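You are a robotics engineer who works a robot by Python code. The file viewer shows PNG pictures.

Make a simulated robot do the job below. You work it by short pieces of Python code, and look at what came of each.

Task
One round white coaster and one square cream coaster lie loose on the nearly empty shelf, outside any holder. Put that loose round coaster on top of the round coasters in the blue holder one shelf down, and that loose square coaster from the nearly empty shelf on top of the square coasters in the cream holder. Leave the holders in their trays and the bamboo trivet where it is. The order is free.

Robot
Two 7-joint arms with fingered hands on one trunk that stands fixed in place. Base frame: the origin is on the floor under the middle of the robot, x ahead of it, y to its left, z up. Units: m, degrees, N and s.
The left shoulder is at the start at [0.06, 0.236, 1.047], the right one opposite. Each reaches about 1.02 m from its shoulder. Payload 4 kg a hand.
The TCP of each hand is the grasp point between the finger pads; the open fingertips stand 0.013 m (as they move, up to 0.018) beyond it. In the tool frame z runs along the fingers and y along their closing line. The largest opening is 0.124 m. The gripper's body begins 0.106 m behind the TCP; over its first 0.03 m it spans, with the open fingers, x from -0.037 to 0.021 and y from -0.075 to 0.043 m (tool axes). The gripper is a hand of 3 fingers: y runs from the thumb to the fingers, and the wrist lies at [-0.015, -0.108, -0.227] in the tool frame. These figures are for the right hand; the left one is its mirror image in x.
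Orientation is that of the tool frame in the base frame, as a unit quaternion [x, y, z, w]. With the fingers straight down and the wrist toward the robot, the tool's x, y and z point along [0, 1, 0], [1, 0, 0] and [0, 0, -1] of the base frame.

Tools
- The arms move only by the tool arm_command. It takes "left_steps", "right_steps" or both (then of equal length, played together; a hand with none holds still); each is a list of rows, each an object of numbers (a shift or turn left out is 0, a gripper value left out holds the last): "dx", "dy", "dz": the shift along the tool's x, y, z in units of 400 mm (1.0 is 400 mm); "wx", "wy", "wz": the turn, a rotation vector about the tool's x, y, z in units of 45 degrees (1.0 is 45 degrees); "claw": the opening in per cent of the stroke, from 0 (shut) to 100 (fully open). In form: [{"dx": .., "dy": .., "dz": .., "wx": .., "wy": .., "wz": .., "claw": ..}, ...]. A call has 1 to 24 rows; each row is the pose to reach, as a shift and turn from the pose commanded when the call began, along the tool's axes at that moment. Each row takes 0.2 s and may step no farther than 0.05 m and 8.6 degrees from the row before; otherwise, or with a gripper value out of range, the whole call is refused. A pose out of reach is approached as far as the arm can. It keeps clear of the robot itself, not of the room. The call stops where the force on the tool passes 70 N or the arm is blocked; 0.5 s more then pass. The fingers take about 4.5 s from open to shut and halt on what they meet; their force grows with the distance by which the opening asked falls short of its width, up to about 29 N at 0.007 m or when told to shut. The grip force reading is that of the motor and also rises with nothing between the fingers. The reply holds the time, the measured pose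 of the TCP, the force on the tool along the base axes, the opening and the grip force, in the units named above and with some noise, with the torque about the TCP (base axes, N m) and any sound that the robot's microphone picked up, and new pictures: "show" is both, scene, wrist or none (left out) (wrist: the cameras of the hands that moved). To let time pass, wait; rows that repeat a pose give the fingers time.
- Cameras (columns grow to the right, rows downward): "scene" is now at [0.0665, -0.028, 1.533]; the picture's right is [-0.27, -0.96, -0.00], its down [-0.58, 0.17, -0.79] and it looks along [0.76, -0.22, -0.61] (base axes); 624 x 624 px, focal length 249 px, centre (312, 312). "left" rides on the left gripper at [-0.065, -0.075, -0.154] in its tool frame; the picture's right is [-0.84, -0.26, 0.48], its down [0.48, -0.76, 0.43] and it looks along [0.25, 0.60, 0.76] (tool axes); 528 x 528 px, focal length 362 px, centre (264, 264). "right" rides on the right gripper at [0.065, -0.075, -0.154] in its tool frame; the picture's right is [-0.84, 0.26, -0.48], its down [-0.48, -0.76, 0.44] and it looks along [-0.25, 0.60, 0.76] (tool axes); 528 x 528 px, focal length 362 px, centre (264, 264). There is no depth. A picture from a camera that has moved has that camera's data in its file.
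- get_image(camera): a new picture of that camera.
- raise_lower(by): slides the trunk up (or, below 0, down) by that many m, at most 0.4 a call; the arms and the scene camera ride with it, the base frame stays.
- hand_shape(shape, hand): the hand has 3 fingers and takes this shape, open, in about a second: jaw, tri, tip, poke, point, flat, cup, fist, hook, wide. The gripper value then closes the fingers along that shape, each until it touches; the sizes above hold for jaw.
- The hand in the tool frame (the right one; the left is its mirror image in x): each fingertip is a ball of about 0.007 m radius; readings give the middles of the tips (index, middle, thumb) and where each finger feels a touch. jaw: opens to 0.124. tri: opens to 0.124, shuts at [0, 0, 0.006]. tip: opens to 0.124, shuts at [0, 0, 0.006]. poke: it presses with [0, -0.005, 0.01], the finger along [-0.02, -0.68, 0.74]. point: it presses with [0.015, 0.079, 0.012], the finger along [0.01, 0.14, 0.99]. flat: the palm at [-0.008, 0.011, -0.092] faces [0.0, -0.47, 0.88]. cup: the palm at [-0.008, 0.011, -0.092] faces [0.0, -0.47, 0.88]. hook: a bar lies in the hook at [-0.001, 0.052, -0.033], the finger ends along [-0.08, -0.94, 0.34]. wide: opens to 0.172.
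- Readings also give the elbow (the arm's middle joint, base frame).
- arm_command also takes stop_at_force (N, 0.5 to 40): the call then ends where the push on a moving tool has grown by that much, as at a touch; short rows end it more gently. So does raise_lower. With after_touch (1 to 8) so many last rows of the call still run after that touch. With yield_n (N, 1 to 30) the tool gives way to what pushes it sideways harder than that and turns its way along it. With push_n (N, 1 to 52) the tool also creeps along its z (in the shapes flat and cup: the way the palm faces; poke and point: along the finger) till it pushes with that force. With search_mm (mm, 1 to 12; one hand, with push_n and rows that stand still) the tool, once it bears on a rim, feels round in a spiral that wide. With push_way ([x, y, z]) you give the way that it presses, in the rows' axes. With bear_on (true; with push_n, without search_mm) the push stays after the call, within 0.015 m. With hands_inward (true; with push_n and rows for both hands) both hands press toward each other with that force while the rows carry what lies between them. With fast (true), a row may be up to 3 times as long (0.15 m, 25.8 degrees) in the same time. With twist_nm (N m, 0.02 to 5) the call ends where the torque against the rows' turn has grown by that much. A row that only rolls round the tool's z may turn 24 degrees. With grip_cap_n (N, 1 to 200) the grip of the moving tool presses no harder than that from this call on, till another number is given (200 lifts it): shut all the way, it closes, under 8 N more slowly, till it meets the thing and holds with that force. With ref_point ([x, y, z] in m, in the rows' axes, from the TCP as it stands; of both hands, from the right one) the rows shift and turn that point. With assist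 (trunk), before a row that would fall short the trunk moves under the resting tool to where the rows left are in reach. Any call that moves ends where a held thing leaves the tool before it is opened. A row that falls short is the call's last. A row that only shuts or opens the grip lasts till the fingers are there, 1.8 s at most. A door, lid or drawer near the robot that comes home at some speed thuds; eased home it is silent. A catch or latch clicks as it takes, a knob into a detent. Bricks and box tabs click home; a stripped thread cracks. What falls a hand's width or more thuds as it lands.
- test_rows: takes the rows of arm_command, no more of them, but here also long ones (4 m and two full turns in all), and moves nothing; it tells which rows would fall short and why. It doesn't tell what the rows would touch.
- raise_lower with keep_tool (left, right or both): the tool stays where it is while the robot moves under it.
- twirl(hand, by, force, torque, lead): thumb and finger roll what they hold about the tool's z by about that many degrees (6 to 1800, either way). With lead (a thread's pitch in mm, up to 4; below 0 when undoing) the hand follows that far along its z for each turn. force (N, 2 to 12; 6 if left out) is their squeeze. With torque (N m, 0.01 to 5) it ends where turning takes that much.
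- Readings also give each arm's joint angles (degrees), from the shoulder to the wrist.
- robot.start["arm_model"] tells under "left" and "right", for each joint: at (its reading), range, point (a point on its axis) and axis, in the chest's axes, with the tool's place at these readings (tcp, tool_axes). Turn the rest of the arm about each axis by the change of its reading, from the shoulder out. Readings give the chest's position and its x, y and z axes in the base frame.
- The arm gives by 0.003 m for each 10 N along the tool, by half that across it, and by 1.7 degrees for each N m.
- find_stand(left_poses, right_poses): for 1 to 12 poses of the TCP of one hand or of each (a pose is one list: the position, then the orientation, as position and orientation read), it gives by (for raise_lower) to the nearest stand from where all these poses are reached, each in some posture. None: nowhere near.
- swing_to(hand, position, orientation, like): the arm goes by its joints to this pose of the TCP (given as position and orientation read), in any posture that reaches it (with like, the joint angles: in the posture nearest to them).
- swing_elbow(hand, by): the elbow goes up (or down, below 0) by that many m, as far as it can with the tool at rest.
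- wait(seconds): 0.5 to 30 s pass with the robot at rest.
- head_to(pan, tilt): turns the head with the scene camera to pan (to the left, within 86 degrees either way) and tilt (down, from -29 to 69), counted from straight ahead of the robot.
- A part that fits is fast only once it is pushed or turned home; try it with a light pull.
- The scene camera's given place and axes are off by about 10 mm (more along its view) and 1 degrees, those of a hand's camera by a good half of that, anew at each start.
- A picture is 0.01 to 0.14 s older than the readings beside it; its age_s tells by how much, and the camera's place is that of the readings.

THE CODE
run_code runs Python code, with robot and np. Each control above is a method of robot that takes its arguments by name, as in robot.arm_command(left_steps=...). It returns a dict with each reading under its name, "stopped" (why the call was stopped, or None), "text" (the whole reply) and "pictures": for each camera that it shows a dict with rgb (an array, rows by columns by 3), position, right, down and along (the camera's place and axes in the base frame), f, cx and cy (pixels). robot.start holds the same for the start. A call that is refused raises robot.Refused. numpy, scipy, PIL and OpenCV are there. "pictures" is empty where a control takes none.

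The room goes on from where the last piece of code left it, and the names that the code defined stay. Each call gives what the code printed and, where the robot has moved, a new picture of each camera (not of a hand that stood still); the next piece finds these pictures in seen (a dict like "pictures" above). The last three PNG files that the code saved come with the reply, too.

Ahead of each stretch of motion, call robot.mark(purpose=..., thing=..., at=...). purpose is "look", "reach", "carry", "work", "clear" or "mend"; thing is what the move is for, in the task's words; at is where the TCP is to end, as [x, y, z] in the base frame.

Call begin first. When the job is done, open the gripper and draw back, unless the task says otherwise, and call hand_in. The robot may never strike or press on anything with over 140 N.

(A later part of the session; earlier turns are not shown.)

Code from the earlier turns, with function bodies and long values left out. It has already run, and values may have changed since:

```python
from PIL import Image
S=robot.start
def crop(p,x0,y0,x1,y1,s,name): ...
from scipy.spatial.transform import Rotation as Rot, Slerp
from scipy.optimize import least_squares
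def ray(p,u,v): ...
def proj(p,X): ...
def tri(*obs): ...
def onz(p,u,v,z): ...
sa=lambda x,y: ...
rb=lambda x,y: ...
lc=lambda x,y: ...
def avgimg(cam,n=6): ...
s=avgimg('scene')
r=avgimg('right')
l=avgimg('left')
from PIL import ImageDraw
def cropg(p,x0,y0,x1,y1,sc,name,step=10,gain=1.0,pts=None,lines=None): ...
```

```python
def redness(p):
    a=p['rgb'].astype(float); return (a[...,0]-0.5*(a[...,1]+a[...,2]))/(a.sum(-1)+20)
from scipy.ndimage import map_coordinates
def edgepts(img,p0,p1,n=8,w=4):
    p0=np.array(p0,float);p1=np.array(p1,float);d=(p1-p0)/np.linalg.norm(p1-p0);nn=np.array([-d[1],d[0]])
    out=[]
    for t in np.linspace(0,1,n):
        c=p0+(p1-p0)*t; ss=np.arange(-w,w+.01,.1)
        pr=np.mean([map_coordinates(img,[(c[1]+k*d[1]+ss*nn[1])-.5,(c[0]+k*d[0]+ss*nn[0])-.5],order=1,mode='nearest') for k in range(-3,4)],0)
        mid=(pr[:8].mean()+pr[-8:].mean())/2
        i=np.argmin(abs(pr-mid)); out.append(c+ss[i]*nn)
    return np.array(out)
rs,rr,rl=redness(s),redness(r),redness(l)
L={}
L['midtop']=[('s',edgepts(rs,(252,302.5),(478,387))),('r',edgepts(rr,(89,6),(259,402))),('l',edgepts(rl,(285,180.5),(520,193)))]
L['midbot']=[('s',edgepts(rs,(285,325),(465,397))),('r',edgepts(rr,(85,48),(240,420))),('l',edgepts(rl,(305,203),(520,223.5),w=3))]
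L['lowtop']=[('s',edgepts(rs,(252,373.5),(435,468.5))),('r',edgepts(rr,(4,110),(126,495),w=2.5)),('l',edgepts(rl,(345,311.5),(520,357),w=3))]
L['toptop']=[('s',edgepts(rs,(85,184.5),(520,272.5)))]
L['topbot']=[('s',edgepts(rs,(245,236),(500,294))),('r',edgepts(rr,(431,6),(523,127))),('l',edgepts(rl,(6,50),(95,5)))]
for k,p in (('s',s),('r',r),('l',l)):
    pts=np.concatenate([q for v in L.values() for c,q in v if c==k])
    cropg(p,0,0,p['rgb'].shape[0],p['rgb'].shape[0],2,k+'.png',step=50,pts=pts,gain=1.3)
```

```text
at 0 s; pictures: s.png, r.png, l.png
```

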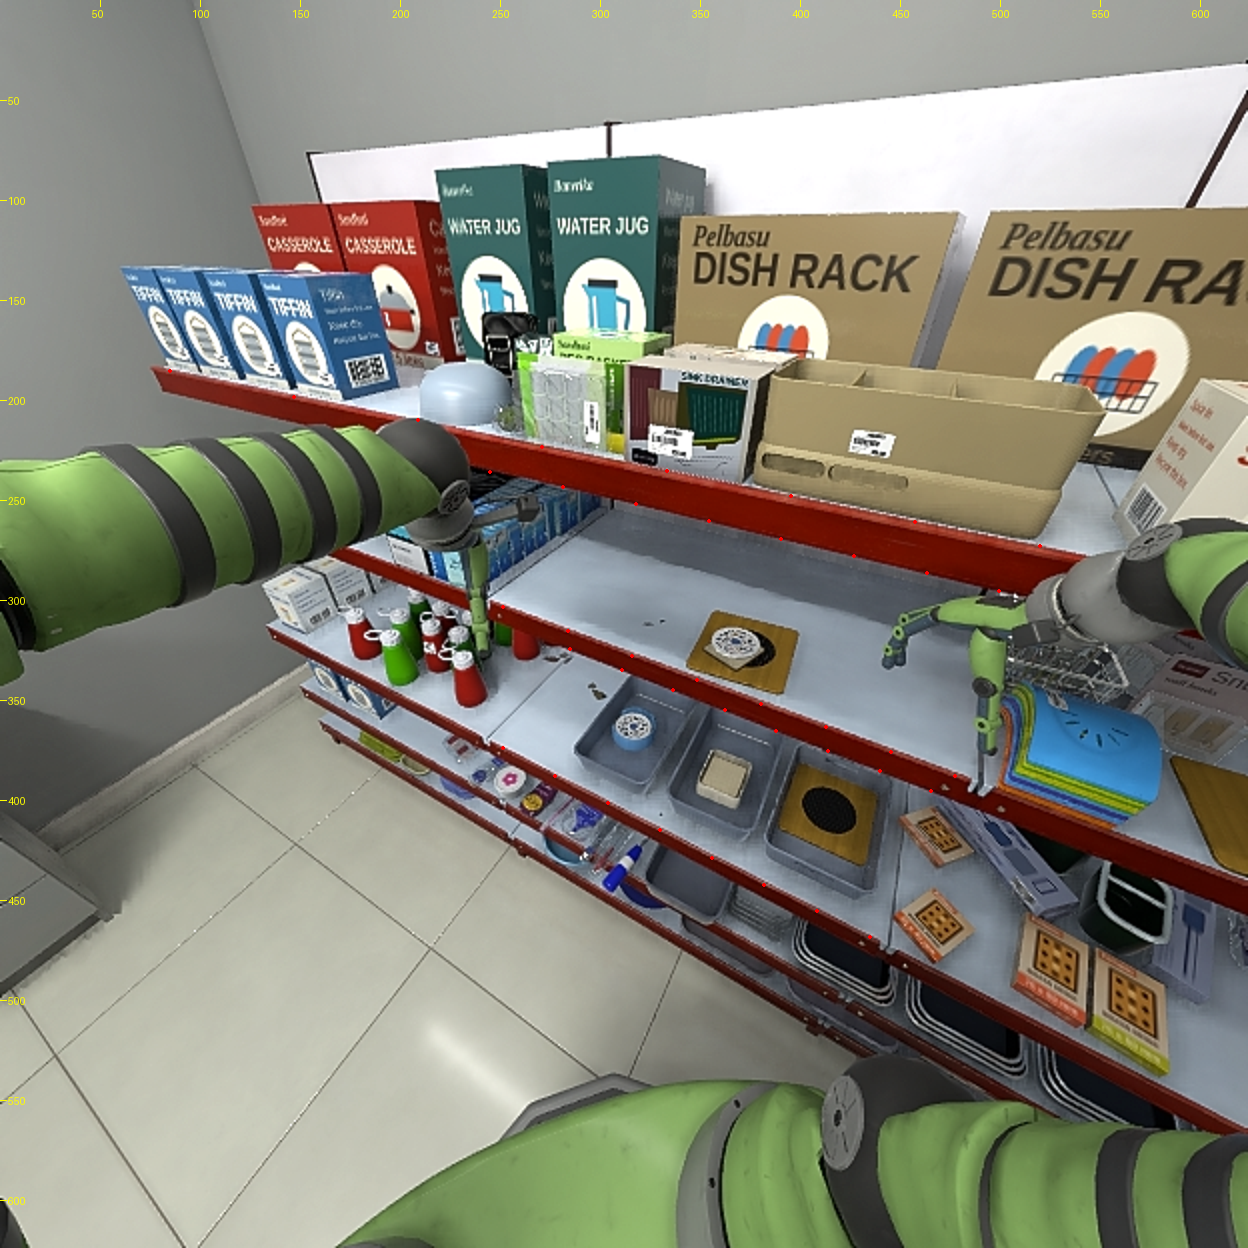

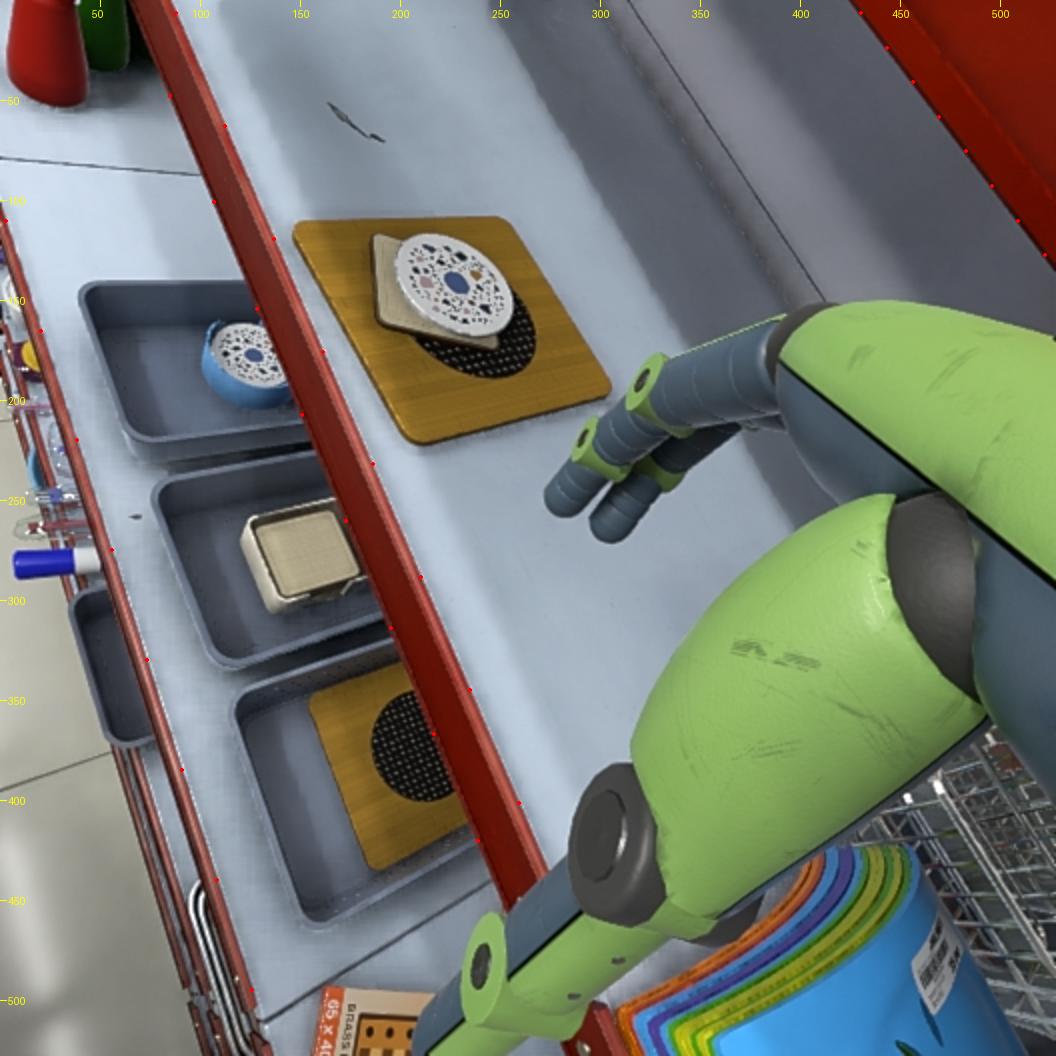

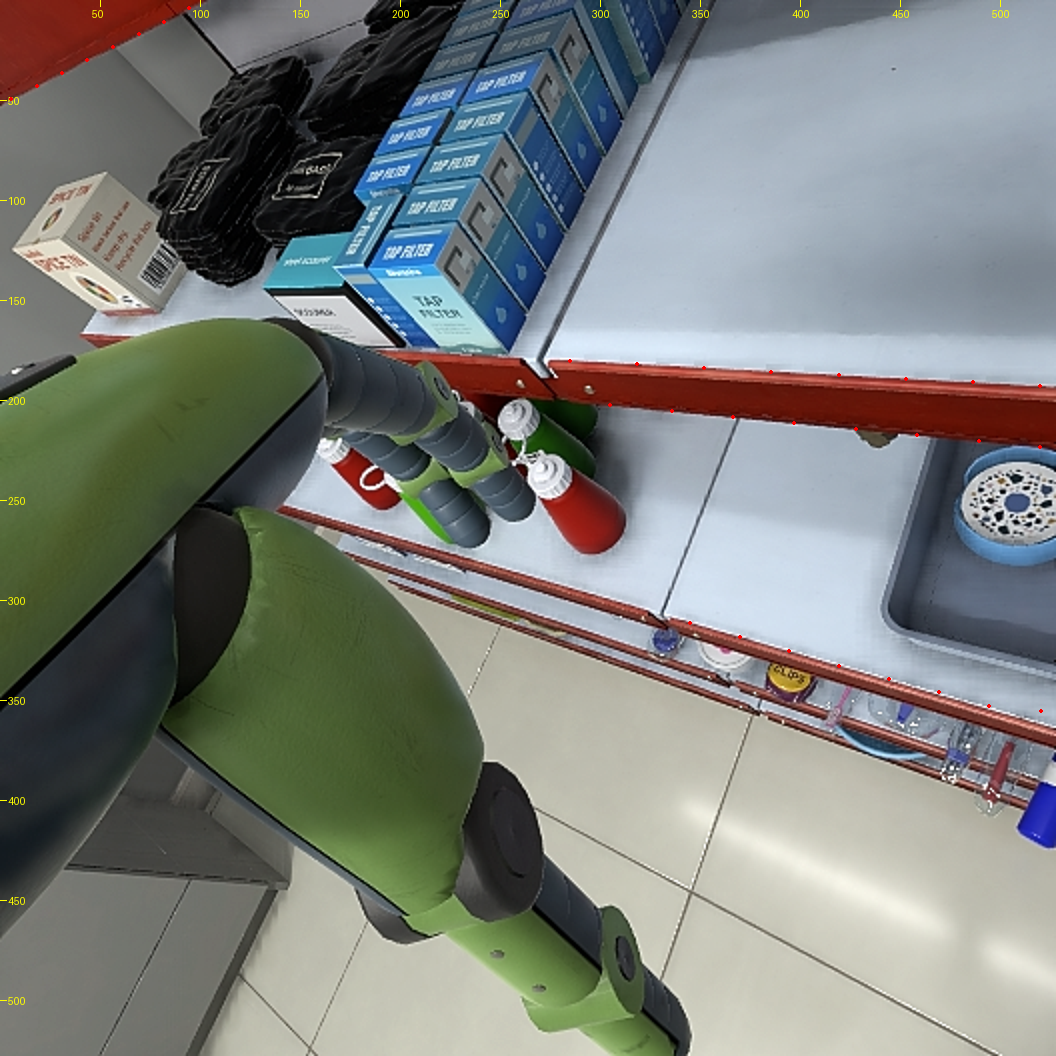

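```python
L['lowtop'][2]=('l',edgepts(rl,(345,311.5),(520,361),w=3))
L['toptop']=[('s',edgepts(rs,(270,223),(520,272.5))),('s',edgepts(rs,(85,184.5),(190,206),n=3))]
def pose(rep,h): return np.array(rep[h+'_position']),Rot.from_quat(rep[h+'_orientation'])
tipsW={}
for h in ('left','right'):
    p,R=pose(S,h); tipsW[h]=p+R.apply(np.array(S[h+'_fingertips']))
    print(h,tipsW[h],proj(s,tipsW[h]),proj(r if h=='right' else l,tipsW[h]))
cropg(s,430,280,550,390,8,'a.png',gain=1.5,pts=proj(s,tipsW['right']))
cropg(s,185,200,285,340,7,'b.png',gain=1.8,pts=proj(s,tipsW['left']))
cropg(r,255,170,375,285,8,'c.png',gain=1.5,pts=proj(r,tipsW['right']))
```

```text
left [[ 0.682  -0.0021  1.1622]
 [ 0.6808  0.0152  1.162 ]
 [ 0.5429  0.0056  1.1649]] [[242.2929 290.1328]
 [235.9032 291.3296]
 [242.2817 320.4687]] [[250.4956 239.9503]
 [228.0542 255.348 ]
 [315.594  508.9631]]
right [[ 0.4298 -0.4739  1.1285]
 [ 0.4298 -0.4899  1.1275]
 [ 0.2922 -0.4808  1.1309]] [[444.272  325.9958]
 [449.5523 325.1774]
 [492.6806 366.2243]] [[281.2878 244.6759]
 [301.4487 258.1217]
 [218.2357 508.6431]]
at 0 s; pictures: a.png, b.png, c.png
```

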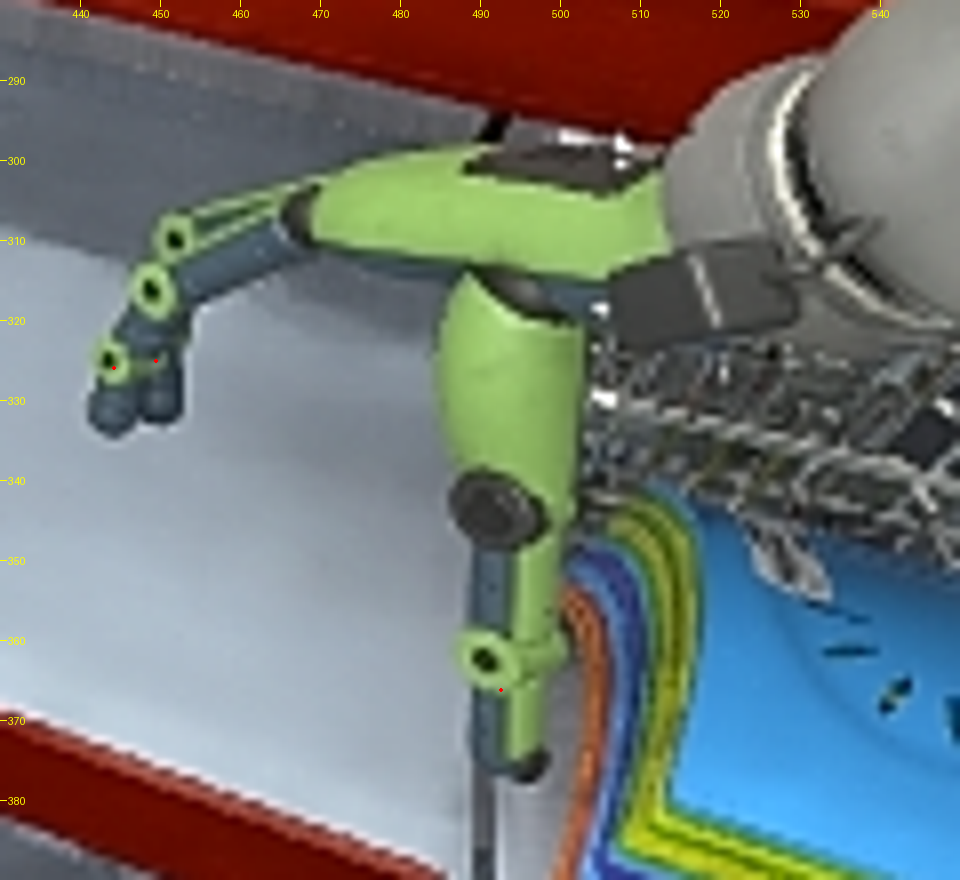

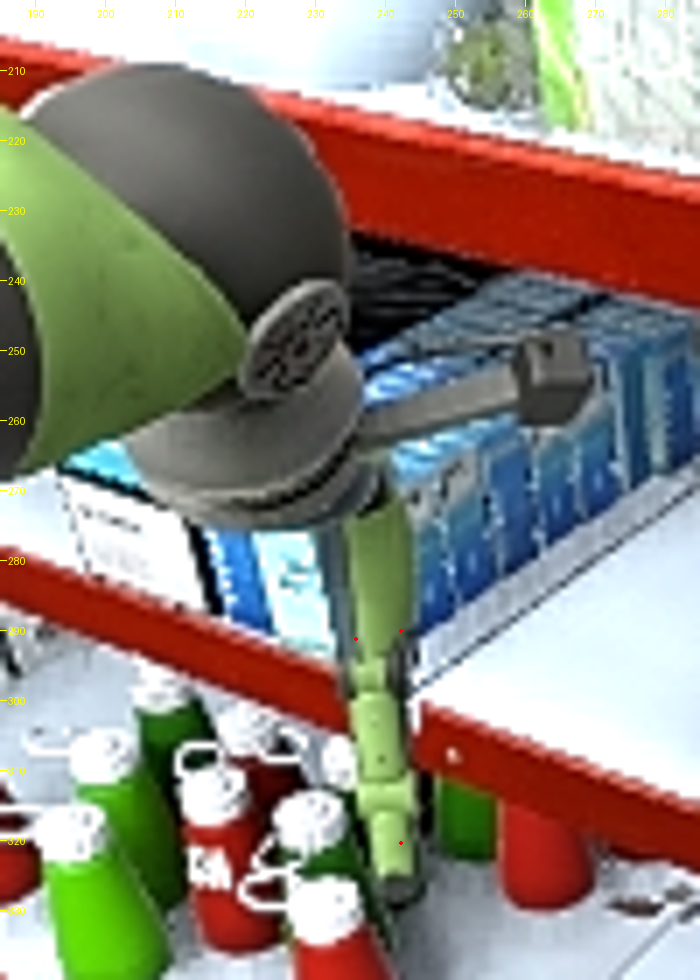

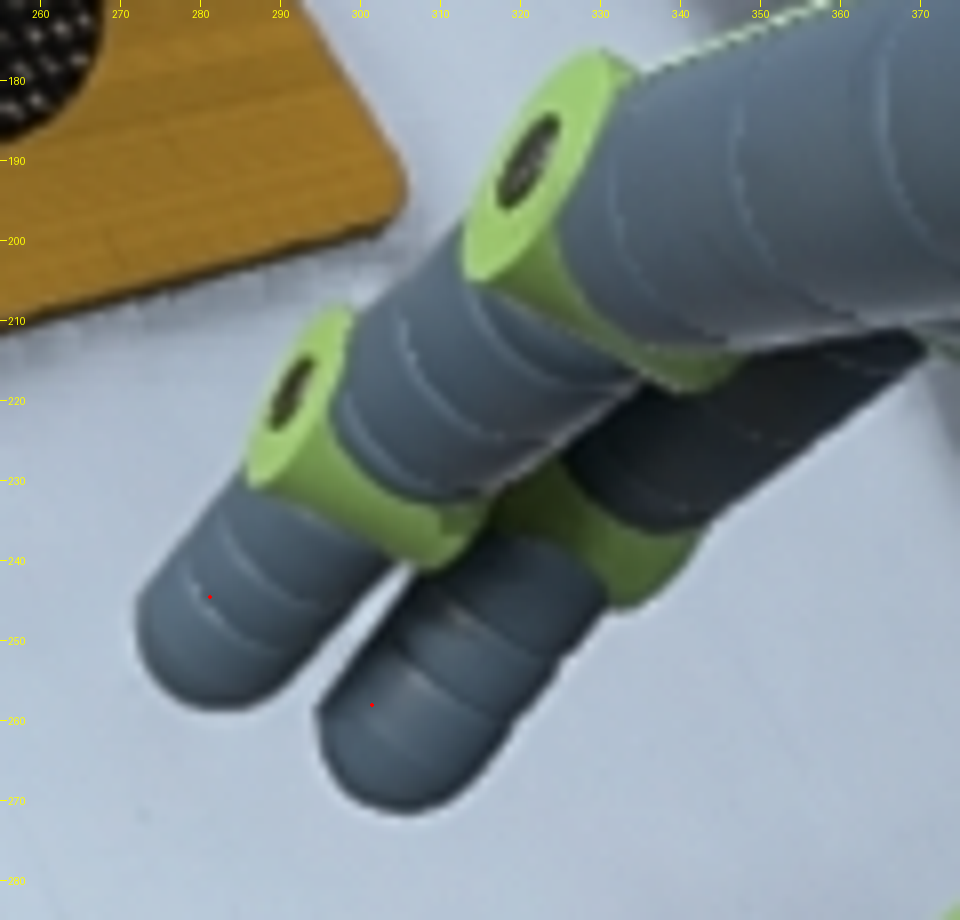

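```python
def corr(p,c):
    M=np.stack([p['right'],p['down'],p['along']],1); U,_,Vt=np.linalg.svd(M); M=U@Vt
    q=dict(p); q['position']=np.array(p['position'])+M@c[:3]
    M2=M@Rot.from_rotvec(c[3:6]).as_matrix()
    q['right'],q['down'],q['along']=M2.T
    if len(c)>6: q['f']=p['f']*(1+c[6])
    return q
PT={'rivML':[('s',249.7,307.6),('l',294.4,194.6)],
'rivLL':[('s',249.5,376.5),('l',347.6,317.3)],
'rivLLL':[('s',238.5,371.1),('l',321.8,308.9)],
'rivMRR':[('s',500.6,404.6),('r',291.7,524.3)],
'rivLR':[('s',431,471.5),('r',118.3,489.8)],
'speck':[('s',330.5,407.3),('r',67.8,258.3)],
'blue':[('s',316.9,363.1),('r',127.1,177.4),('l',508.6,251.3)],
'round':[('s',367.8,320.5),('r',228.3,141.3)],
'scr1':[('s',331.1,310.5),('r',188.5,68.8)],
'scr2':[('s',324.2,312),('r',170.5,57.5)],
'seamR':[('s',444.3,473),('r',131.8,511)],
'seamL':[('s',243.3,369.3),('l',331,307.5)],
'box':[('s',446.6,458),('r',161.5,493)],
'cap':[('s',231.2,328),('l',271,233)]}
PT.pop('cap')
nomtips={'right':np.array([[.008,.069,.005],[-.009,.069,.005],[0,-.069,.002]])}
nomtips['left']=nomtips['right']*[-1,1,1]
for h in ('left','right'):
    p,R=pose(S,h); tipsW[h]=p+R.apply(nomtips[h])
KN=[('s',tipsW['right'][0],444.2,331.3),('s',tipsW['right'][1],450,329.8),('s',tipsW['right'][2],493.8,373.5),('s',tipsW['left'][2],241.5,325.8),
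('r',tipsW['right'][0],282.6,248.2),('r',tipsW['right'][1],305.5,260.8),('l',tipsW['left'][0],257.2,250),('l',tipsW['left'][1],234.4,263)]
C0={'s':s,'r':r,'l':l}
names=list(PT); lnames=list(L)
X0=np.array([tri(*[(C0[c],u,v) for c,u,v in PT[n]])[0] for n in names])
l0={'midtop':(.69,.95),'midbot':(.69,.9),'lowtop':(.6,.57),'toptop':(.69,1.3),'topbot':(.69,1.25)}
def unpack(x):
    cs={k:x[6*i:6*i+6] for i,k in enumerate('srl')}
    X=x[18:18+3*len(names)].reshape(-1,3); y=x[18+3*len(names):]
    return cs,dict(zip(names,X)),y[0],dict(zip(lnames,y[1:].reshape(-1,2)))
def res(x):
    cs,X,th,ll=unpack(x); C={k:corr(C0[k],cs[k]) for k in cs}; R=[]
    R+=list(cs['s']/[.008,.008,.014,.012,.012,.012])
    for k in 'rl': R+=list(cs[k]/[.004,.004,.007,.007,.007,.007])
    for n in names:
        for c,u,v in PT[n]: R+=list((proj(C[c],X[n])-[u,v])/.5)
    for c,W,u,v in KN: R+=list((proj(C[c],W)-[u,v])/1.0)
    V=np.array([np.cos(th),np.sin(th),0]);U=np.array([np.sin(th),-np.cos(th),0])
    for n in lnames:
        A=V*ll[n][0]+[0,0,ll[n][1]]
        for c,pts in L[n]:
            N=np.cross(A-C[c]['position'],U);N/=np.linalg.norm(N)
            for q in pts: R.append(ray(C[c],*q)[1]@N*C[c]['f']/1.0)
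    for a,b in (('rivML','rivMRR'),('rivLL','rivLR'),('rivLLL','rivLR'),('seamL','seamR')):
        R+=[(X[a][2]-X[b][2])/.002,(X[a]-X[b])@V/.002]
    R+=[(X['speck'][2]-X['seamR'][2])/.002,(X['scr1'][2]-X['scr2'][2])/.002]
    return np.array(R)
x0=np.concatenate([np.zeros(18),X0.ravel(),[np.radians(-35)],np.array([l0[n] for n in lnames]).ravel()])
sol=least_squares(res,x0,loss='soft_l1')
cs,X,th,ll=unpack(sol.x)
print(sol.cost,len(sol.fun),np.degrees(th))
for k in cs: print(k,cs[k][:3],np.degrees(cs[k][3:]))
V=np.array([np.cos(th),np.sin(th),0]);U=np.array([np.sin(th),-np.cos(th),0]);Z=np.array([0,0,1.])
B=np.stack([U,V,Z],1)
for n in names: print(n,X[n],X[n]@B)
print(ll)
C={k:corr(C0[k],cs[k]) for k in cs}
for h in ('left','right'): print(h,np.array(S[h+'_position'])@B)
```

```text
14.159937218410747 205 -45.05317900819663
s [ 0.0032 -0.0119  0.0025] [-0.0759 -0.2355 -0.3866]
r [-0.0019 -0.0017  0.004 ] [0.2175 0.1131 0.7674]
l [-0.003  -0.0041 -0.0011] [ 0.3124 -0.1938  0.5255]
rivML [ 0.9532 -0.0062  0.917 ] [-0.6703  0.6778  0.917 ]
rivLL [0.8931 0.053  0.5592] [-0.6696  0.5934  0.5592]
rivLLL [0.9418 0.1006 0.5591] [-0.7377  0.5941  0.5591]
rivMRR [ 0.3131 -0.6454  0.9168] [0.2343 0.678  0.9168]
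rivLR [ 0.3033 -0.5363  0.5592] [0.1642 0.5939 0.5592]
speck [ 0.6194 -0.2673  0.5848] [-0.2496  0.6268  0.5848]
blue [ 0.8374 -0.2711  0.6194] [-0.4012  0.7834  0.6194]
round [ 0.696  -0.4183  0.9638] [-0.1971  0.7877  0.9638]
scr1 [ 0.8104 -0.317   0.9471] [-0.3496  0.7968  0.9471]
scr2 [ 0.8085 -0.288   0.947 ] [-0.3688  0.7751  0.947 ]
seamR [ 0.2824 -0.5647  0.5846] [0.1991 0.5991 0.5846]
seamL [0.9214 0.0742 0.5847] [-0.7046  0.5984  0.5847]
box [ 0.3163 -0.5959  0.5997] [0.1971 0.6452 0.5997]
{'midtop': array([0.6887, 0.9372]), 'midbot': array([0.677 , 0.8987]), 'lowtop': array([0.6006, 0.5756]), 'toptop': array([0.5166, 1.361 ]), 'topbot': array([0.6462, 1.2541])}
left [-0.4377  0.4284  1.1669]
right [0.0844 0.5953 1.1334]
at 0 s; pictures: none, as the robot has not moved
```

```python
sc_,rc,lc_=C['s'],C['r'],C['l']
def fitcirc(P):
    P=np.array(P)[:,:2]; A=np.c_[2*P,np.ones(len(P))]; c=np.linalg.lstsq(A,(P**2).sum(1),rcond=None)[0]
    R=np.sqrt(c[2]+c[:2]@c[:2]); return c[:2],R,np.linalg.norm(P-c[:2],axis=1)-R
f=lambda x,y,z:onz(rc,175+x/10,105+y/10,z)@B
print('round',fitcirc([f(x,y,.9638) for x,y in [(400,117),(560,150),(700,250),(815,450),(760,590),(640,622),(450,570),(300,450),(228,270),(280,150)]]))
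sq=[f(x,y,.958) for x,y in [(115,112),(143,557),(748,700)]]
print('sq',sq,np.linalg.norm(sq[0]-sq[1]),np.linalg.norm(sq[2]-sq[1]),(sq[0]+sq[2])/2,np.degrees(np.arctan2(*(sq[2]-sq[1])[:2])),np.degrees(np.arctan2(*(sq[0]-sq[1])[:2])))
f=lambda x,y,z:onz(rc,110+x/11,235+y/11,z)@B
g=lambda x,y:(sc_,280+x/8,295+y/8)
h=lambda x,y:(rc,110+x/11,235+y/11)
for n,a,b in [('st FL',(560,770),(188,320)),('st BL',(620,660),(618,215)),('st BR',(752,708),(778,572)),('st FR',(703,830),(342,702)),('rim FL',(550,775),(150,260)),('rim FR',(713,843),(330,730))]:
    Xx,e=tri(g(*a),h(*b));print(n,Xx@B,e)
f=lambda x,y,z:onz(lc_,465+x/12,210+y/12,z)@B
print('stack',fitcirc([f(x,y,.6194) for x,y in [(188,500),(240,360),(400,272),(560,250),(740,305),(230,620)]]))
for z in (.625,.63,.635): print('rim',z,fitcirc([f(x,y,z) for x,y in [(210,345),(280,240),(400,180),(540,157),(740,185),(170,540),(240,660),(400,745),(560,760),(740,720)]]))
# wrist sphere
pl,Rl=pose(S,'left'); w=pl+Rl.apply([.015,-.108,-.227]); print('wrist px',proj(sc_,w))
for q in [(207,209),(222,213),(231,223),(235,238),(195,211),(215,275),(237,258),(203,266)]:
    o,d=ray(sc_,*q); print(q,np.linalg.norm(np.cross(w-o,d)))
for c,pts in L['topbot']:
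    o,d=ray(C[c],*pts[3]); o=o@B; d=d@B
    print(c,[(v,round(o[2]+d[2]*(v-o[1])/d[1],4)) for v in (.6,.62,.64,.66,.68)])
o,d=ray(sc_,*L['toptop'][0][1][4]); o=o@B; d=d@B
print([(v,round(o[2]+d[2]*(v-o[1])/d[1],4)) for v in (.6,.62,.64,.66,.68)])
```

```text
round (array([-0.1969,  0.7875]), np.float64(0.04352087858023262), array([-0.0006,  0.0011,  0.0002, -0.0002, -0.0005, -0.0004,  0.0006,
        0.0009, -0.0006, -0.0006]))
sq [array([-0.2443,  0.7464,  0.958 ]), array([-0.1719,  0.7204,  0.958 ]), array([-0.1447,  0.8002,  0.958 ])] 0.07687691157719433 0.08431601455107424 [-0.1945  0.7733  0.958 ] 18.83143065164312 -70.28610527623643
st FL [-0.2019  0.7193  0.614 ] [array([0.1, 0.3]), array([ 0.2, -0.6])]
st BL [-0.1999  0.798   0.6232] [array([-0., -0.]), array([-0. ,  0.1])]
st BR [-0.1234  0.7999  0.6264] [array([0.1, 0.3]), array([ 0.2, -0.6])]
st FR [-0.122   0.7179  0.6216] [array([0.1, 0.1]), array([ 0.1, -0.3])]
rim FL [-0.207   0.7112  0.6228] [array([-0.3, -0.6]), array([-0.5,  1.4])]
rim FR [-0.1159  0.7128  0.6236] [array([-0.1, -0.2]), array([-0.1,  0.4])]
stack (array([-0.4028,  0.7834]), np.float64(0.042176005454487096), array([-0.0001,  0.0006, -0.0007,  0.0001,  0.0001, -0.0001]))
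rim 0.625 (array([-0.3992,  0.7881]), np.float64(0.051049699265105115), array([-0.0029,  0.0008,  0.0009,  0.0004, -0.    , -0.0005,  0.0013,
        0.0012, -0.    , -0.0013]))
rim 0.63 (array([-0.3988,  0.7854]), np.float64(0.05068467817279749), array([-0.0029,  0.0007,  0.0009,  0.0004, -0.    , -0.0005,  0.0013,
        0.0012, -0.    , -0.0013]))
rim 0.635 (array([-0.3984,  0.7828]), np.float64(0.05031965708049862), array([-0.0029,  0.0007,  0.0009,  0.0004, -0.    , -0.0005,  0.0013,
        0.0012, -0.    , -0.0013]))
wrist px [209.3774 234.423 ]
(207, 209) 0.038416207632449566
(222, 213) 0.04019898694689541
(231, 223) 0.03969278247547848
(235, 238) 0.04003053040752152
(195, 211) 0.03879281505522037
(215, 275) 0.06572930079679101
(237, 258) 0.055615332875317995
(203, 266) 0.052408226514431215
s [(0.6, np.float64(1.2779)), (0.62, np.float64(1.2679)), (0.64, np.float64(1.2578)), (0.66, np.float64(1.2478)), (0.68, np.float64(1.2377))]
r [(0.6, np.float64(1.2635)), (0.62, np.float64(1.2594)), (0.64, np.float64(1.2553)), (0.66, np.float64(1.2512)), (0.68, np.float64(1.2471))]
l [(0.6, np.float64(1.2687)), (0.62, np.float64(1.2625)), (0.64, np.float64(1.2562)), (0.66, np.float64(1.25)), (0.68, np.float64(1.2437))]
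[(0.6, np.float64(1.3276)), (0.62, np.float64(1.3194)), (0.64, np.float64(1.3113)), (0.66, np.float64(1.3031)), (0.68, np.float64(1.295))]
at 0 s; pictures: none, as the robot has not moved
```

```python
W=lambda u,v,z:B@np.array([u,v,z])
R0=Rot.from_matrix(np.stack([-U,V,-Z],1))
def ori(yaw=0,tilt=0,roll=0):
    # yaw about world z (ccw), tilt>0: thumb side lower / wrist toward robot
    return Rot.from_rotvec(Z*np.radians(yaw))*R0*Rot.from_rotvec([-np.radians(tilt),0,0])*Rot.from_rotvec([0,np.radians(roll),0])
WR=np.array([-.015,-.108,-.227])
print(ori(0,10).apply(WR)@B)
AM=S['arm_model']['right']
def fk(q,chest=np.array([0.0011,-0.0004,1.0461])):
    R=np.eye(3);t=np.zeros(3);pts=[]
    for i in range(7):
        p=np.array(AM['point'][i]);a=np.array(AM['axis'][i]);pts.append(R@p+t)
        Ri=Rot.from_rotvec(a/np.linalg.norm(a)*np.radians(q[i]-AM['at'][i])).as_matrix()
        t=R@(p-Ri@p)+t;R=R@Ri
    return R@np.array(AM['tcp'])+t+chest,Rot.from_matrix(R@np.array(AM['tool_axes']).T),np.array(pts)+chest
def ik(p,R,q0,dz=0,w=1e-5):
    ch=np.array([0.0011,-0.0004,1.0461+dz]);rg=np.array(AM['range'])
    def f(q):
        a,b,_=fk(q,ch);return np.r_[a-p,(b*R.inv()).as_rotvec()*.3,(q-q0)*w]
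    so=least_squares(f,np.clip(q0,rg[:,0]+1,rg[:,1]-1),bounds=(rg[:,0],rg[:,1]))
    return so.x,np.linalg.norm(so.fun[:6]),fk(so.x,ch)[2]
poses={'pickR':(W(-.197,.7875,.974),ori()),'pickS':(W(-.1945,.773,.968),ori(-19)),'placeR':(W(-.401,.783,.655),ori(0,9)),'placeS':(W(-.162,.759,.65),ori(0,6)),'outhi':(W(-.19,.6,.99),ori()),'outlo':(W(-.2,.6,.68),ori(0,12))}
print(robot.find_stand(right_poses=[list(p)+list(R.as_quat()) for p,R in poses.values()]))
q0=np.array(S['right_joint angles'])
for dz in (-.15,-.22,-.28):
    for k,(p,R) in poses.items():
        q,e,pts=ik(p,R,q0,dz);print(dz,k,np.round(q),round(e,4),'elbow',pts[3]@B,'wrist',pts[5]@B)
```

```text
[ 0.015  -0.1458  0.2048]
{'stopped': None, 'text': 'by: -0.1', 'by': -0.1, 'pictures': {}}
-0.15 pickR [-10.  21. -15.  80. -46.  54.  57.] 0.0 elbow [0.0702 0.4071 1.2394] wrist [-0.1818  0.68    1.2008]
-0.15 pickS [129. -51.  90.  84.  11.  50.  40.] 0.016 elbow [-0.115   0.286   1.2075] wrist [-0.2093  0.6471  1.1921]
-0.15 placeR [  3.  60.  11.  72.  86. -54. -74.] 0.0 elbow [-0.088   0.5126  1.047 ] wrist [-0.3859  0.6413  0.8621]
-0.15 placeS [  8.  36.  -6. 111.  67. -36. -50.] 0.0 elbow [0.0357 0.4949 1.1615] wrist [-0.1469  0.6283  0.8642]
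-0.15 outhi [103. -61.  67. 107.  36.  51.   6.] 0.0 elbow [-0.1205  0.1233  1.2009] wrist [-0.1748  0.4925  1.2167]
-0.15 outlo [ -5.  33.   0. 131.  68. -57. -32.] 0.0 elbow [0.0084 0.4433 1.199 ] wrist [-0.1848  0.4477  0.8794]
-0.22 pickR [-10.  21. -13.  70. -43.  63.  51.] 0.0 elbow [0.0689 0.4048 1.1705] wrist [-0.1818  0.68    1.2008]
-0.22 pickS [129. -46.  90.  75.   7.  59.  41.] 0.0176 elbow [-0.0913  0.2926  1.1527] wrist [-0.2076  0.6456  1.1898]
-0.22 placeR [  2.  55.  14.  72.  90. -57. -81.] 0.0 elbow [-0.0712  0.5054  1.0104] wrist [-0.3859  0.6413  0.8621]
-0.22 placeS [ 10.  29.  -0. 111.  79. -38. -64.] 0.0 elbow [0.0723 0.4719 1.123 ] wrist [-0.1469  0.6283  0.8642]
-0.22 outhi [103. -59.  63.  97.  32.  60.   8.] 0.0 elbow [-0.1081  0.1325  1.1428] wrist [-0.1748  0.4925  1.2167]
-0.22 outlo [ -4.  24.   6. 131.  77. -58. -45.] 0.0 elbow [0.0595 0.419  1.1604] wrist [-0.1849  0.4476  0.8794]
-0.28 pickR [-13.  23. -15.  58. -40.  71.  44.] 0.0 elbow [0.0533 0.4052 1.1074] wrist [-0.1818  0.68    1.2007]
-0.28 pickS [129. -43.  90.  68.   4.  65.  41.] 0.0251 elbow [-0.0741  0.2971  1.1023] wrist [-0.2036  0.6375  1.1852]
-0.28 placeR [  2.  51.  17.  70.  93. -61. -87.] 0.0 elbow [-0.0588  0.4987  0.9725] wrist [-0.3859  0.6413  0.8621]
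-0.28 placeS [ 13.  23.   7. 109.  88. -42. -76.] 0.0 elbow [0.101  0.4533 1.0819] wrist [-0.1469  0.6283  0.8642]
-0.28 outhi [105. -56.  61.  88.  30.  68.   9.] 0.0 elbow [-0.0996  0.1484  1.0923] wrist [-0.1748  0.4925  1.2167]
-0.28 outlo [108. -41. 105. 128. 110. -19. -64.] 0.0 elbow [-0.0506  0.2014  1.126 ] wrist [-0.1849  0.4476  0.8794]
at 0 s; pictures: scene
```

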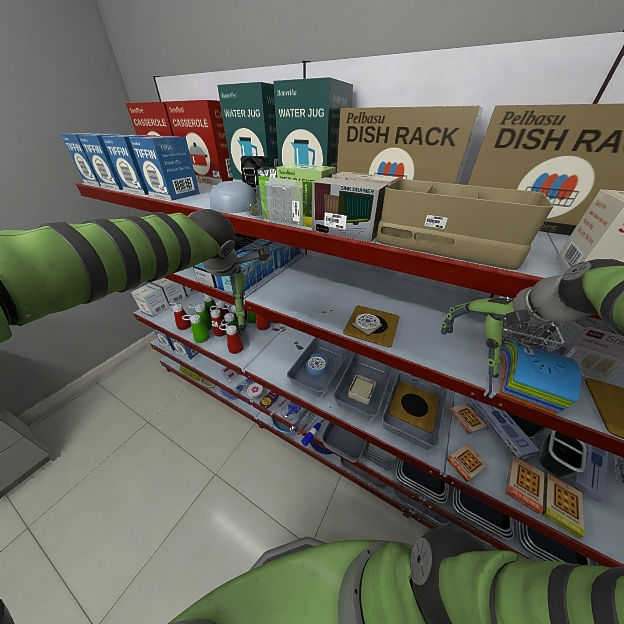

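```python
robot.mark(purpose="reach",thing="loose round white coaster",at=[float(x) for x in W(-.197,.7875,.974)])
rep=robot.raise_lower(by=-0.26,keep_tool='right')
print(rep['text'])
```

```text
time: 4.5
left_position: [0.6118, 0.0072, 0.9076]
left_orientation: [0.708, 0.706, 0.0, -0.001]
left_wrist_force: [0.1, 0.2, -0.1]
left_wrist_torque: [-0.01, 0.03, 0.01]
left_opening: 0.1235
left_gripper_force: 0.0
left_shape: jaw
left_fingertips: [[-0.0079, 0.0696, 0.0048], [0.0094, 0.0684, 0.005], [-0.0006, -0.0695, 0.0019]]
left_joint angles: [-35.9, 22.2, -0.2, 89.3, -44.7, 54.5, 51.3]
left_elbow: [0.21, 0.2569, 1.1582]
right_position: [0.3606, -0.4808, 1.1335]
right_orientation: [0.708, 0.706, 0.001, -0.001]
right_wrist_force: [0.4, -0.2, 0.5]
right_wrist_torque: [0.02, 0.05, 0.0]
right_opening: 0.1239
right_gripper_force: 0.0
right_shape: jaw
right_fingertips: [[0.0073, 0.069, 0.0048], [-0.0087, 0.069, 0.0058], [0.0, -0.0686, 0.0026]]
right_joint angles: [42.4, -19.7, 14.2, 74.9, 6.6, 82.9, -32.3]
right_elbow: [-0.0046, -0.2995, 1.1772]
trunk travel left (down, up): [-0.15, 0.44]
chest position: [0.0011, -0.0007, 0.7871]
chest axes: [[1.0, 0.0, -0.0011], [0.0, 1.0, 0.0007], [0.0011, -0.0007, 1.0]]
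head pan, tilt: [-15.9, 37.3]
at 5 s; pictures: scene, left
```

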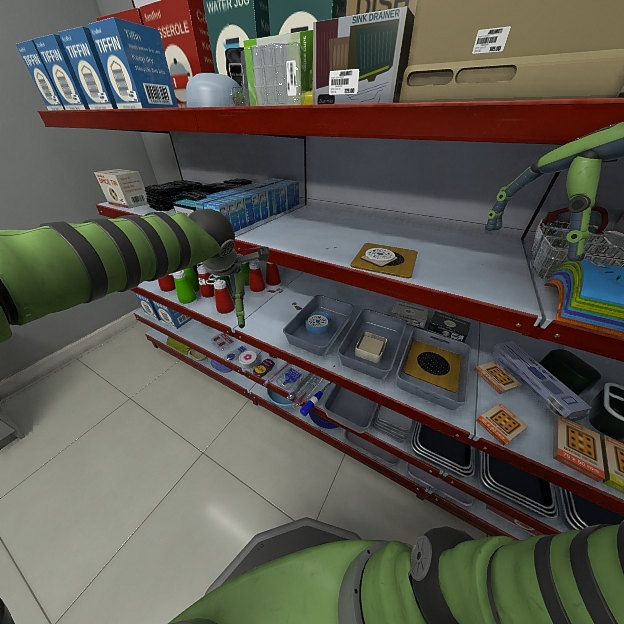

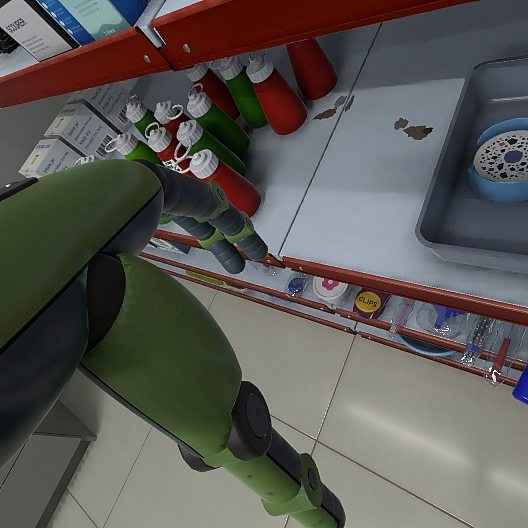

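```python
s2=avgimg('scene',1);l2=avgimg('left',1);r2=avgimg('right',1)
s2c=corr(s2,cs['s']);l2c=corr(l2,cs['l'])
pp=np.array([X[n] for n in names])
cropg(s2,270,230,430,400,7,'a.png',gain=1.4,pts=proj(s2c,pp))
cropg(l2,440,100,528,220,9,'b.png',gain=1.5,pts=proj(l2c,pp))
cropg(s2,440,180,624,460,4,'c.png',gain=1.5,pts=proj(s2c,np.r_[pp,tipsW['right']]))
rs2=redness(s2)
for q in edgepts(rs2,(60,127.5),(560,142.5),n=6):
    o,d=ray(s2c,*q); o=o@B; d=d@B
    print(q,[(v,float(round(o[2]+d[2]*(v-o[1])/d[1],4))) for v in (.62,.646,.68)])
print(dict(zip(names,proj(l2c,pp))))
```

```text
[ 60.012  127.1002] [(0.62, 1.2612), (0.646, 1.2602), (0.68, 1.259)]
[159.949  132.1992] [(0.62, 1.2552), (0.646, 1.254), (0.68, 1.2524)]
[259.955  134.9993] [(0.62, 1.2559), (0.646, 1.2547), (0.68, 1.2531)]
[359.964  137.6995] [(0.62, 1.2565), (0.646, 1.2554), (0.68, 1.2538)]
[459.952  141.0993] [(0.62, 1.256), (0.646, 1.2548), (0.68, 1.2533)]
[559.943  144.3991] [(0.62, 1.2558), (0.646, 1.2546), (0.68, 1.253)]
{'rivML': array([188.2016,  47.6481]), 'rivLL': array([300.9419, 267.642 ]), 'rivLLL': array([270.1806, 260.2085]), 'rivMRR': array([-1022.0394,   378.5139]), 'rivLR': array([2446.0012,  759.4275]), 'speck': array([658.3679, 308.4036]), 'blue': array([513.8269, 156.0618]), 'round': array([1697.1032, -908.0863]), 'scr1': array([ 660.1211, -286.2568]), 'scr2': array([ 602.4732, -238.3006]), 'seamR': array([3609.4564,  963.8998]), 'seamL': array([279.0868, 254.9757]), 'box': array([3611.3691,  738.6217])}
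at 5 s; pictures: a.png, b.png, c.png
```

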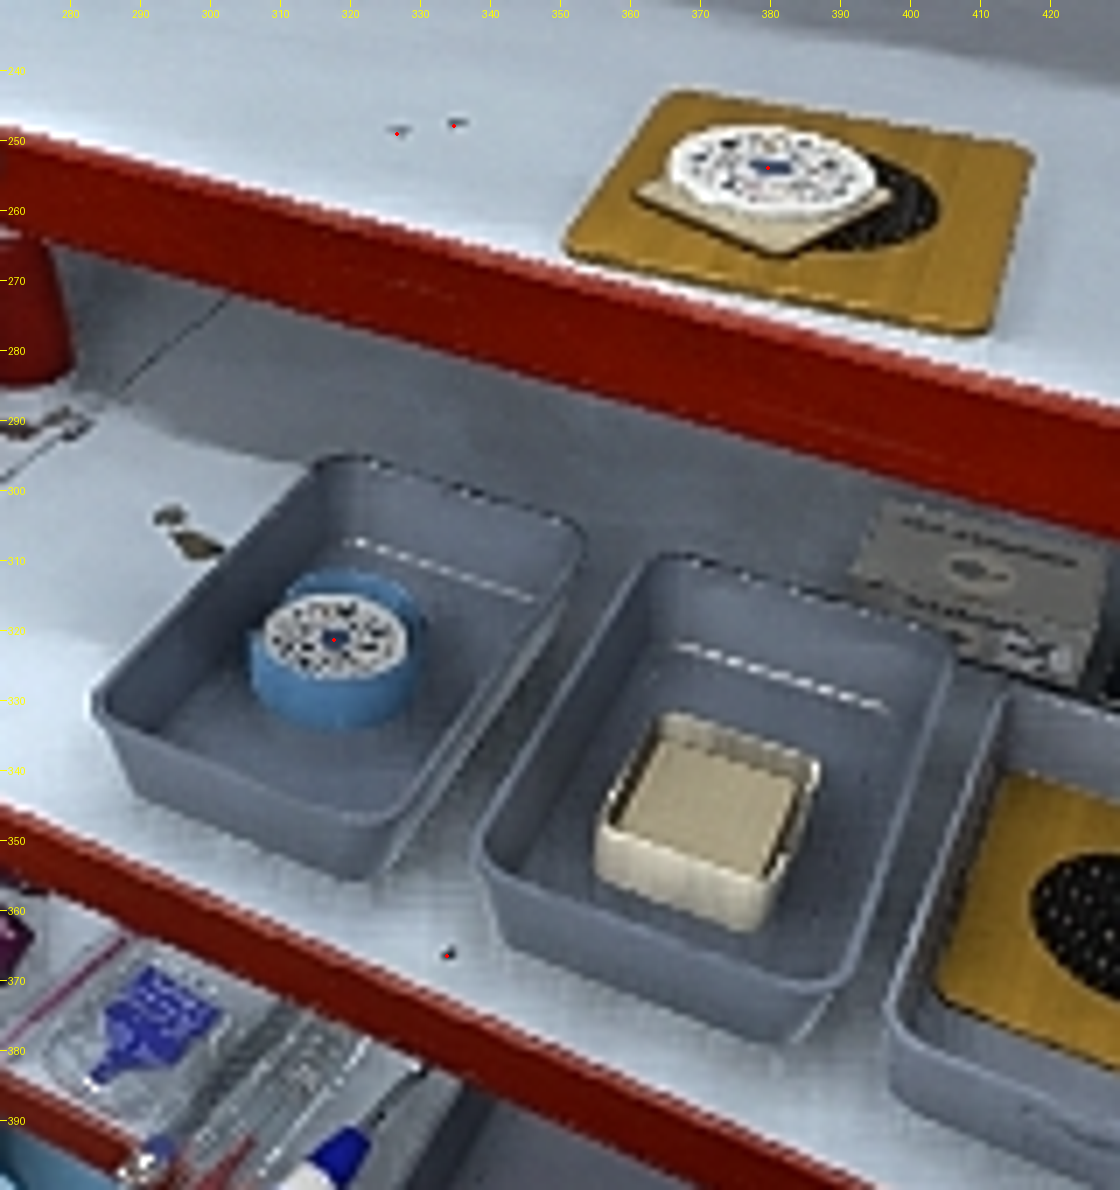

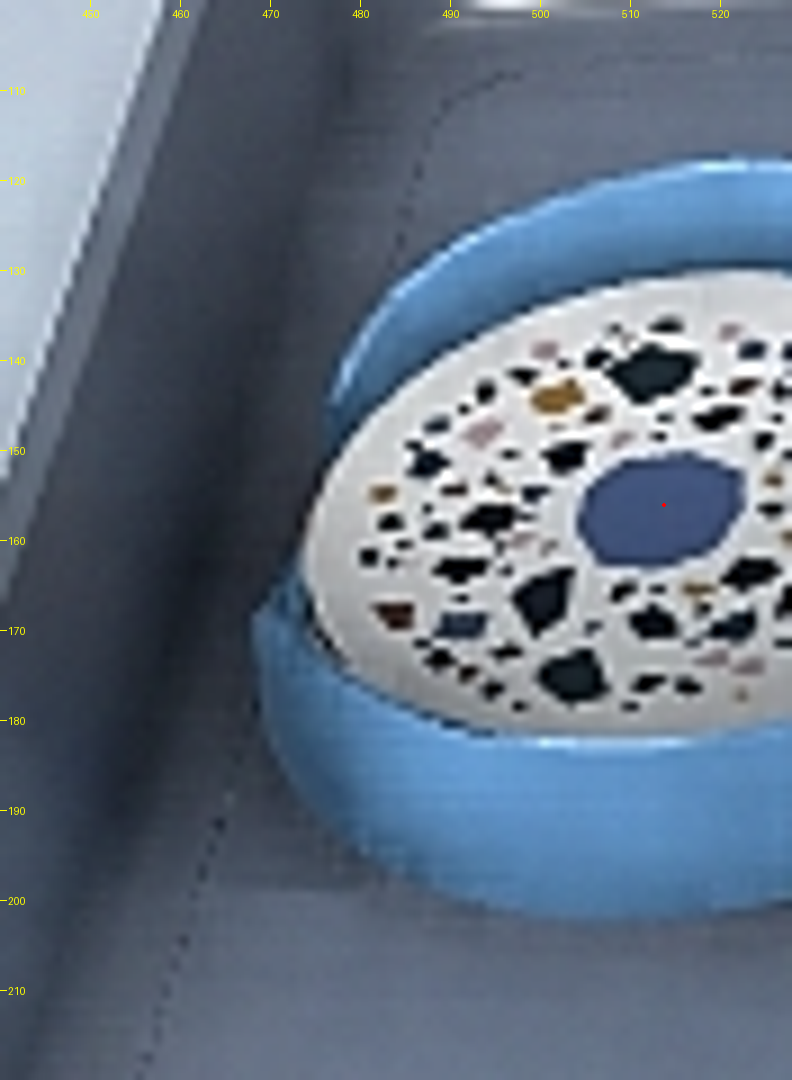

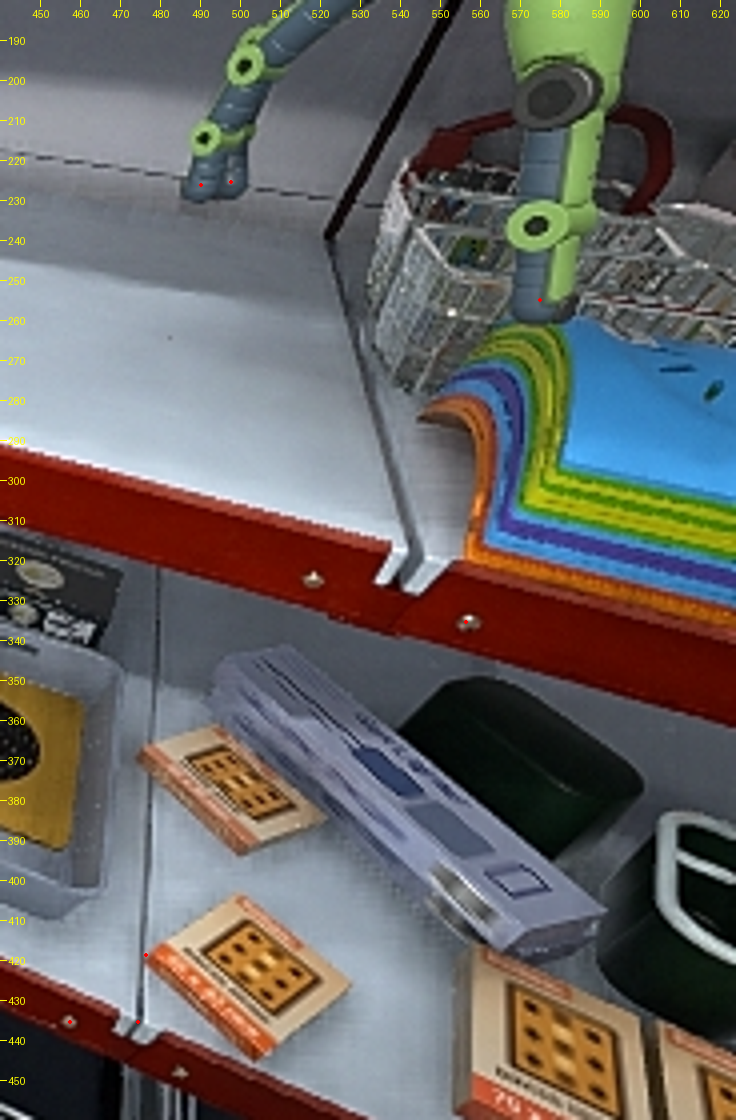

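```python
from scipy.interpolate import PchipInterpolator
def cur(n=1):
    rp=robot.get_image(camera='right'); return rp
rp=cur(); print(rp.keys())
def ypr(R):
    f=lambda a:(ori(*a)*R.inv()).as_rotvec()
    return least_squares(f,[0,0,0]).x
def state(rep):
    p,R=pose(rep,'right'); return np.r_[p@B,ypr(R)]
def mkpath(st,wps,n,ease=True):
    # wps rows: u,v,z,yaw,tilt,roll
    A=np.array([st]+[np.r_[w,[0]*(6-len(w))] for w in wps],float)
    d=np.sqrt((np.diff(A[:,:3],axis=0)**2).sum(1)+((np.diff(A[:,3:],axis=0)*.004)**2).sum(1))+1e-6
    t=np.r_[0,np.cumsum(d)]/d.sum(); I=PchipInterpolator(t,A)
    k=np.arange(n)+.5; ra=max(1,min(n/2,4)); w=np.minimum(1,np.minimum(k,n-k)/ra) if ease else np.ones(n)
    return I(np.clip(np.cumsum(w)/w.sum(),0,1))
def mkrows(st,path,claw=None):
    p0=W(*st[:3]);Rs=ori(*st[3:]);rows=[]
    for i,a in enumerate(path):
        d=Rs.inv().apply(W(*a[:3])-p0)/.4; w=np.degrees((Rs.inv()*ori(*a[3:])).as_rotvec())/45
        row=dict(zip(['dx','dy','dz','wx','wy','wz'],map(float,np.r_[d,w])))
        if claw is not None: row['claw']=float(claw[i] if hasattr(claw,'__len__') else claw)
        rows.append(row)
    return rows
BOX={'top':(.644,1.2,1.2535,1.6),'mid':(.675,1.2,.898,.947),'low':(.592,1.2,.535,.585)}
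SPH={'wrist':(WR,.041),'flange':(WR+.06*np.array([0,.6,.8]),.043),'cam':([.065,-.078,-.162],.022),'knuck':([0,.03,-.09],.025),'pip':([0,.065,-.045],.015),'tips':([0,.062,.009],.008),'thumb':([0,-.062,.008],.008),'thumb2':([0,-.06,-.06],.016)}
def clear(path):
    out={}
    for a in path:
        p=W(*a[:3]);R=ori(*a[3:])
        for k,(o,rad) in SPH.items():
            c=(p+R.apply(o))@B
            for b,(v0,v1,z0,z1) in BOX.items():
                d=np.hypot(max(v0-c[1],0,c[1]-v1),max(z0-c[2],0,c[2]-z1))-rad
                if d<out.get((k,b),.04): out[(k,b)]=round(float(d),4)
    return out
st=state(rep);print(st)
path=mkpath(st,[(-.05,.59,1.075,18,5),(-.165,.64,1.03,3,9),(-.197,.715,1.012,0,10)],18)
print(clear(path)); rows=mkrows(st,path,claw=88)
print(robot.test_rows(right_steps=rows)['text'])
```

```text
dict_keys(['stopped', 'text', 'taken', 'pictures'])
[ 0.0844  0.595   1.1335 44.8911 -0.0002  0.1621]
{('knuck', 'top'): 0.0167}
every row is in reach
right fingertips at the last pose, as now bent (base frame): [[0.698, -0.408, 1.02], [0.686, -0.42, 1.02], [0.596, -0.318, 0.998]]
at 5 s; pictures: scene
```

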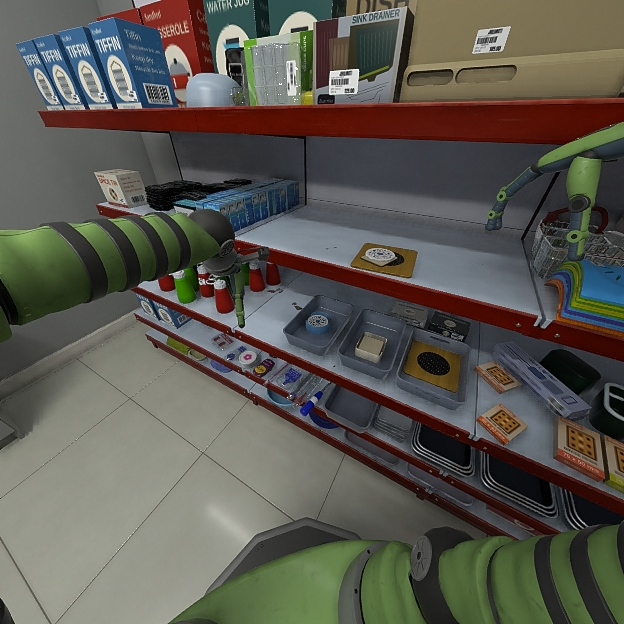

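```python
VIEWS=[]
def go(wps,n,claw=None,ease=True,minclear=0.004,ignore=(),**kw):
    global rep,st
    st=state(rep); path=mkpath(st,wps,n,ease); c=clear(path); print('clear',c)
    bad={k:v for k,v in c.items() if v<minclear and k[0] not in ignore}
    if bad: raise Exception('too close %s'%bad)
    rows=mkrows(st,path,claw); t=robot.test_rows(right_steps=rows)['text']
    if not t.startswith('every row'): raise Exception(t)
    rep=robot.arm_command(right_steps=rows,show='wrist',**kw); after()
def after():
    global st
    st=state(rep); p=robot.get_image(camera='right')['pictures']['right']
    VIEWS.append((p,rep)); print('view',len(VIEWS)-1,'state',st,'stopped',rep['stopped'],'elbow',np.array(rep['right_elbow'])@B)
    print('\n'.join(x for x in rep['text'].split('\n') if not x.startswith(('left','chest axes','head','trunk'))))
robot.mark(purpose="reach",thing="loose round white coaster",at=[float(x) for x in W(-.197,.7875,.976)])
go([(-.05,.585,1.075,18,5),(-.165,.64,1.03,3,9),(-.197,.715,1.012,0,10)],18,claw=88)
```

```text
clear {('knuck', 'top'): 0.0169}
view 0 state [-0.199   0.7131  1.0127  0.3089 10.0407 -0.0811] stopped None elbow [-0.0159  0.2359  1.161 ]
time: 9.3
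right_position: [0.6446, -0.3641, 1.0127]
right_orientation: [0.919, 0.383, 0.033, 0.081]
right_wrist_force: [0.3, 0.5, 0.0]
right_wrist_torque: [0.01, -0.02, 0.01]
right_opening: 0.1091
right_gripper_force: 0.1
right_shape: jaw
right_fingertips: [[0.0084, 0.0611, 0.0045], [-0.0096, 0.0629, 0.0049], [-0.0001, -0.0632, 0.0041]]
right_joint angles: [110.8, -36.2, 86.1, 80.5, -5.1, 51.1, 31.9]
right_elbow: [0.1779, -0.1557, 1.161]
right joints allow a turn about the tool's z of: [50.0, -70.0]
chest position: [0.0014, 0.0001, 0.7869]
at 9 s; pictures: scene, right
```

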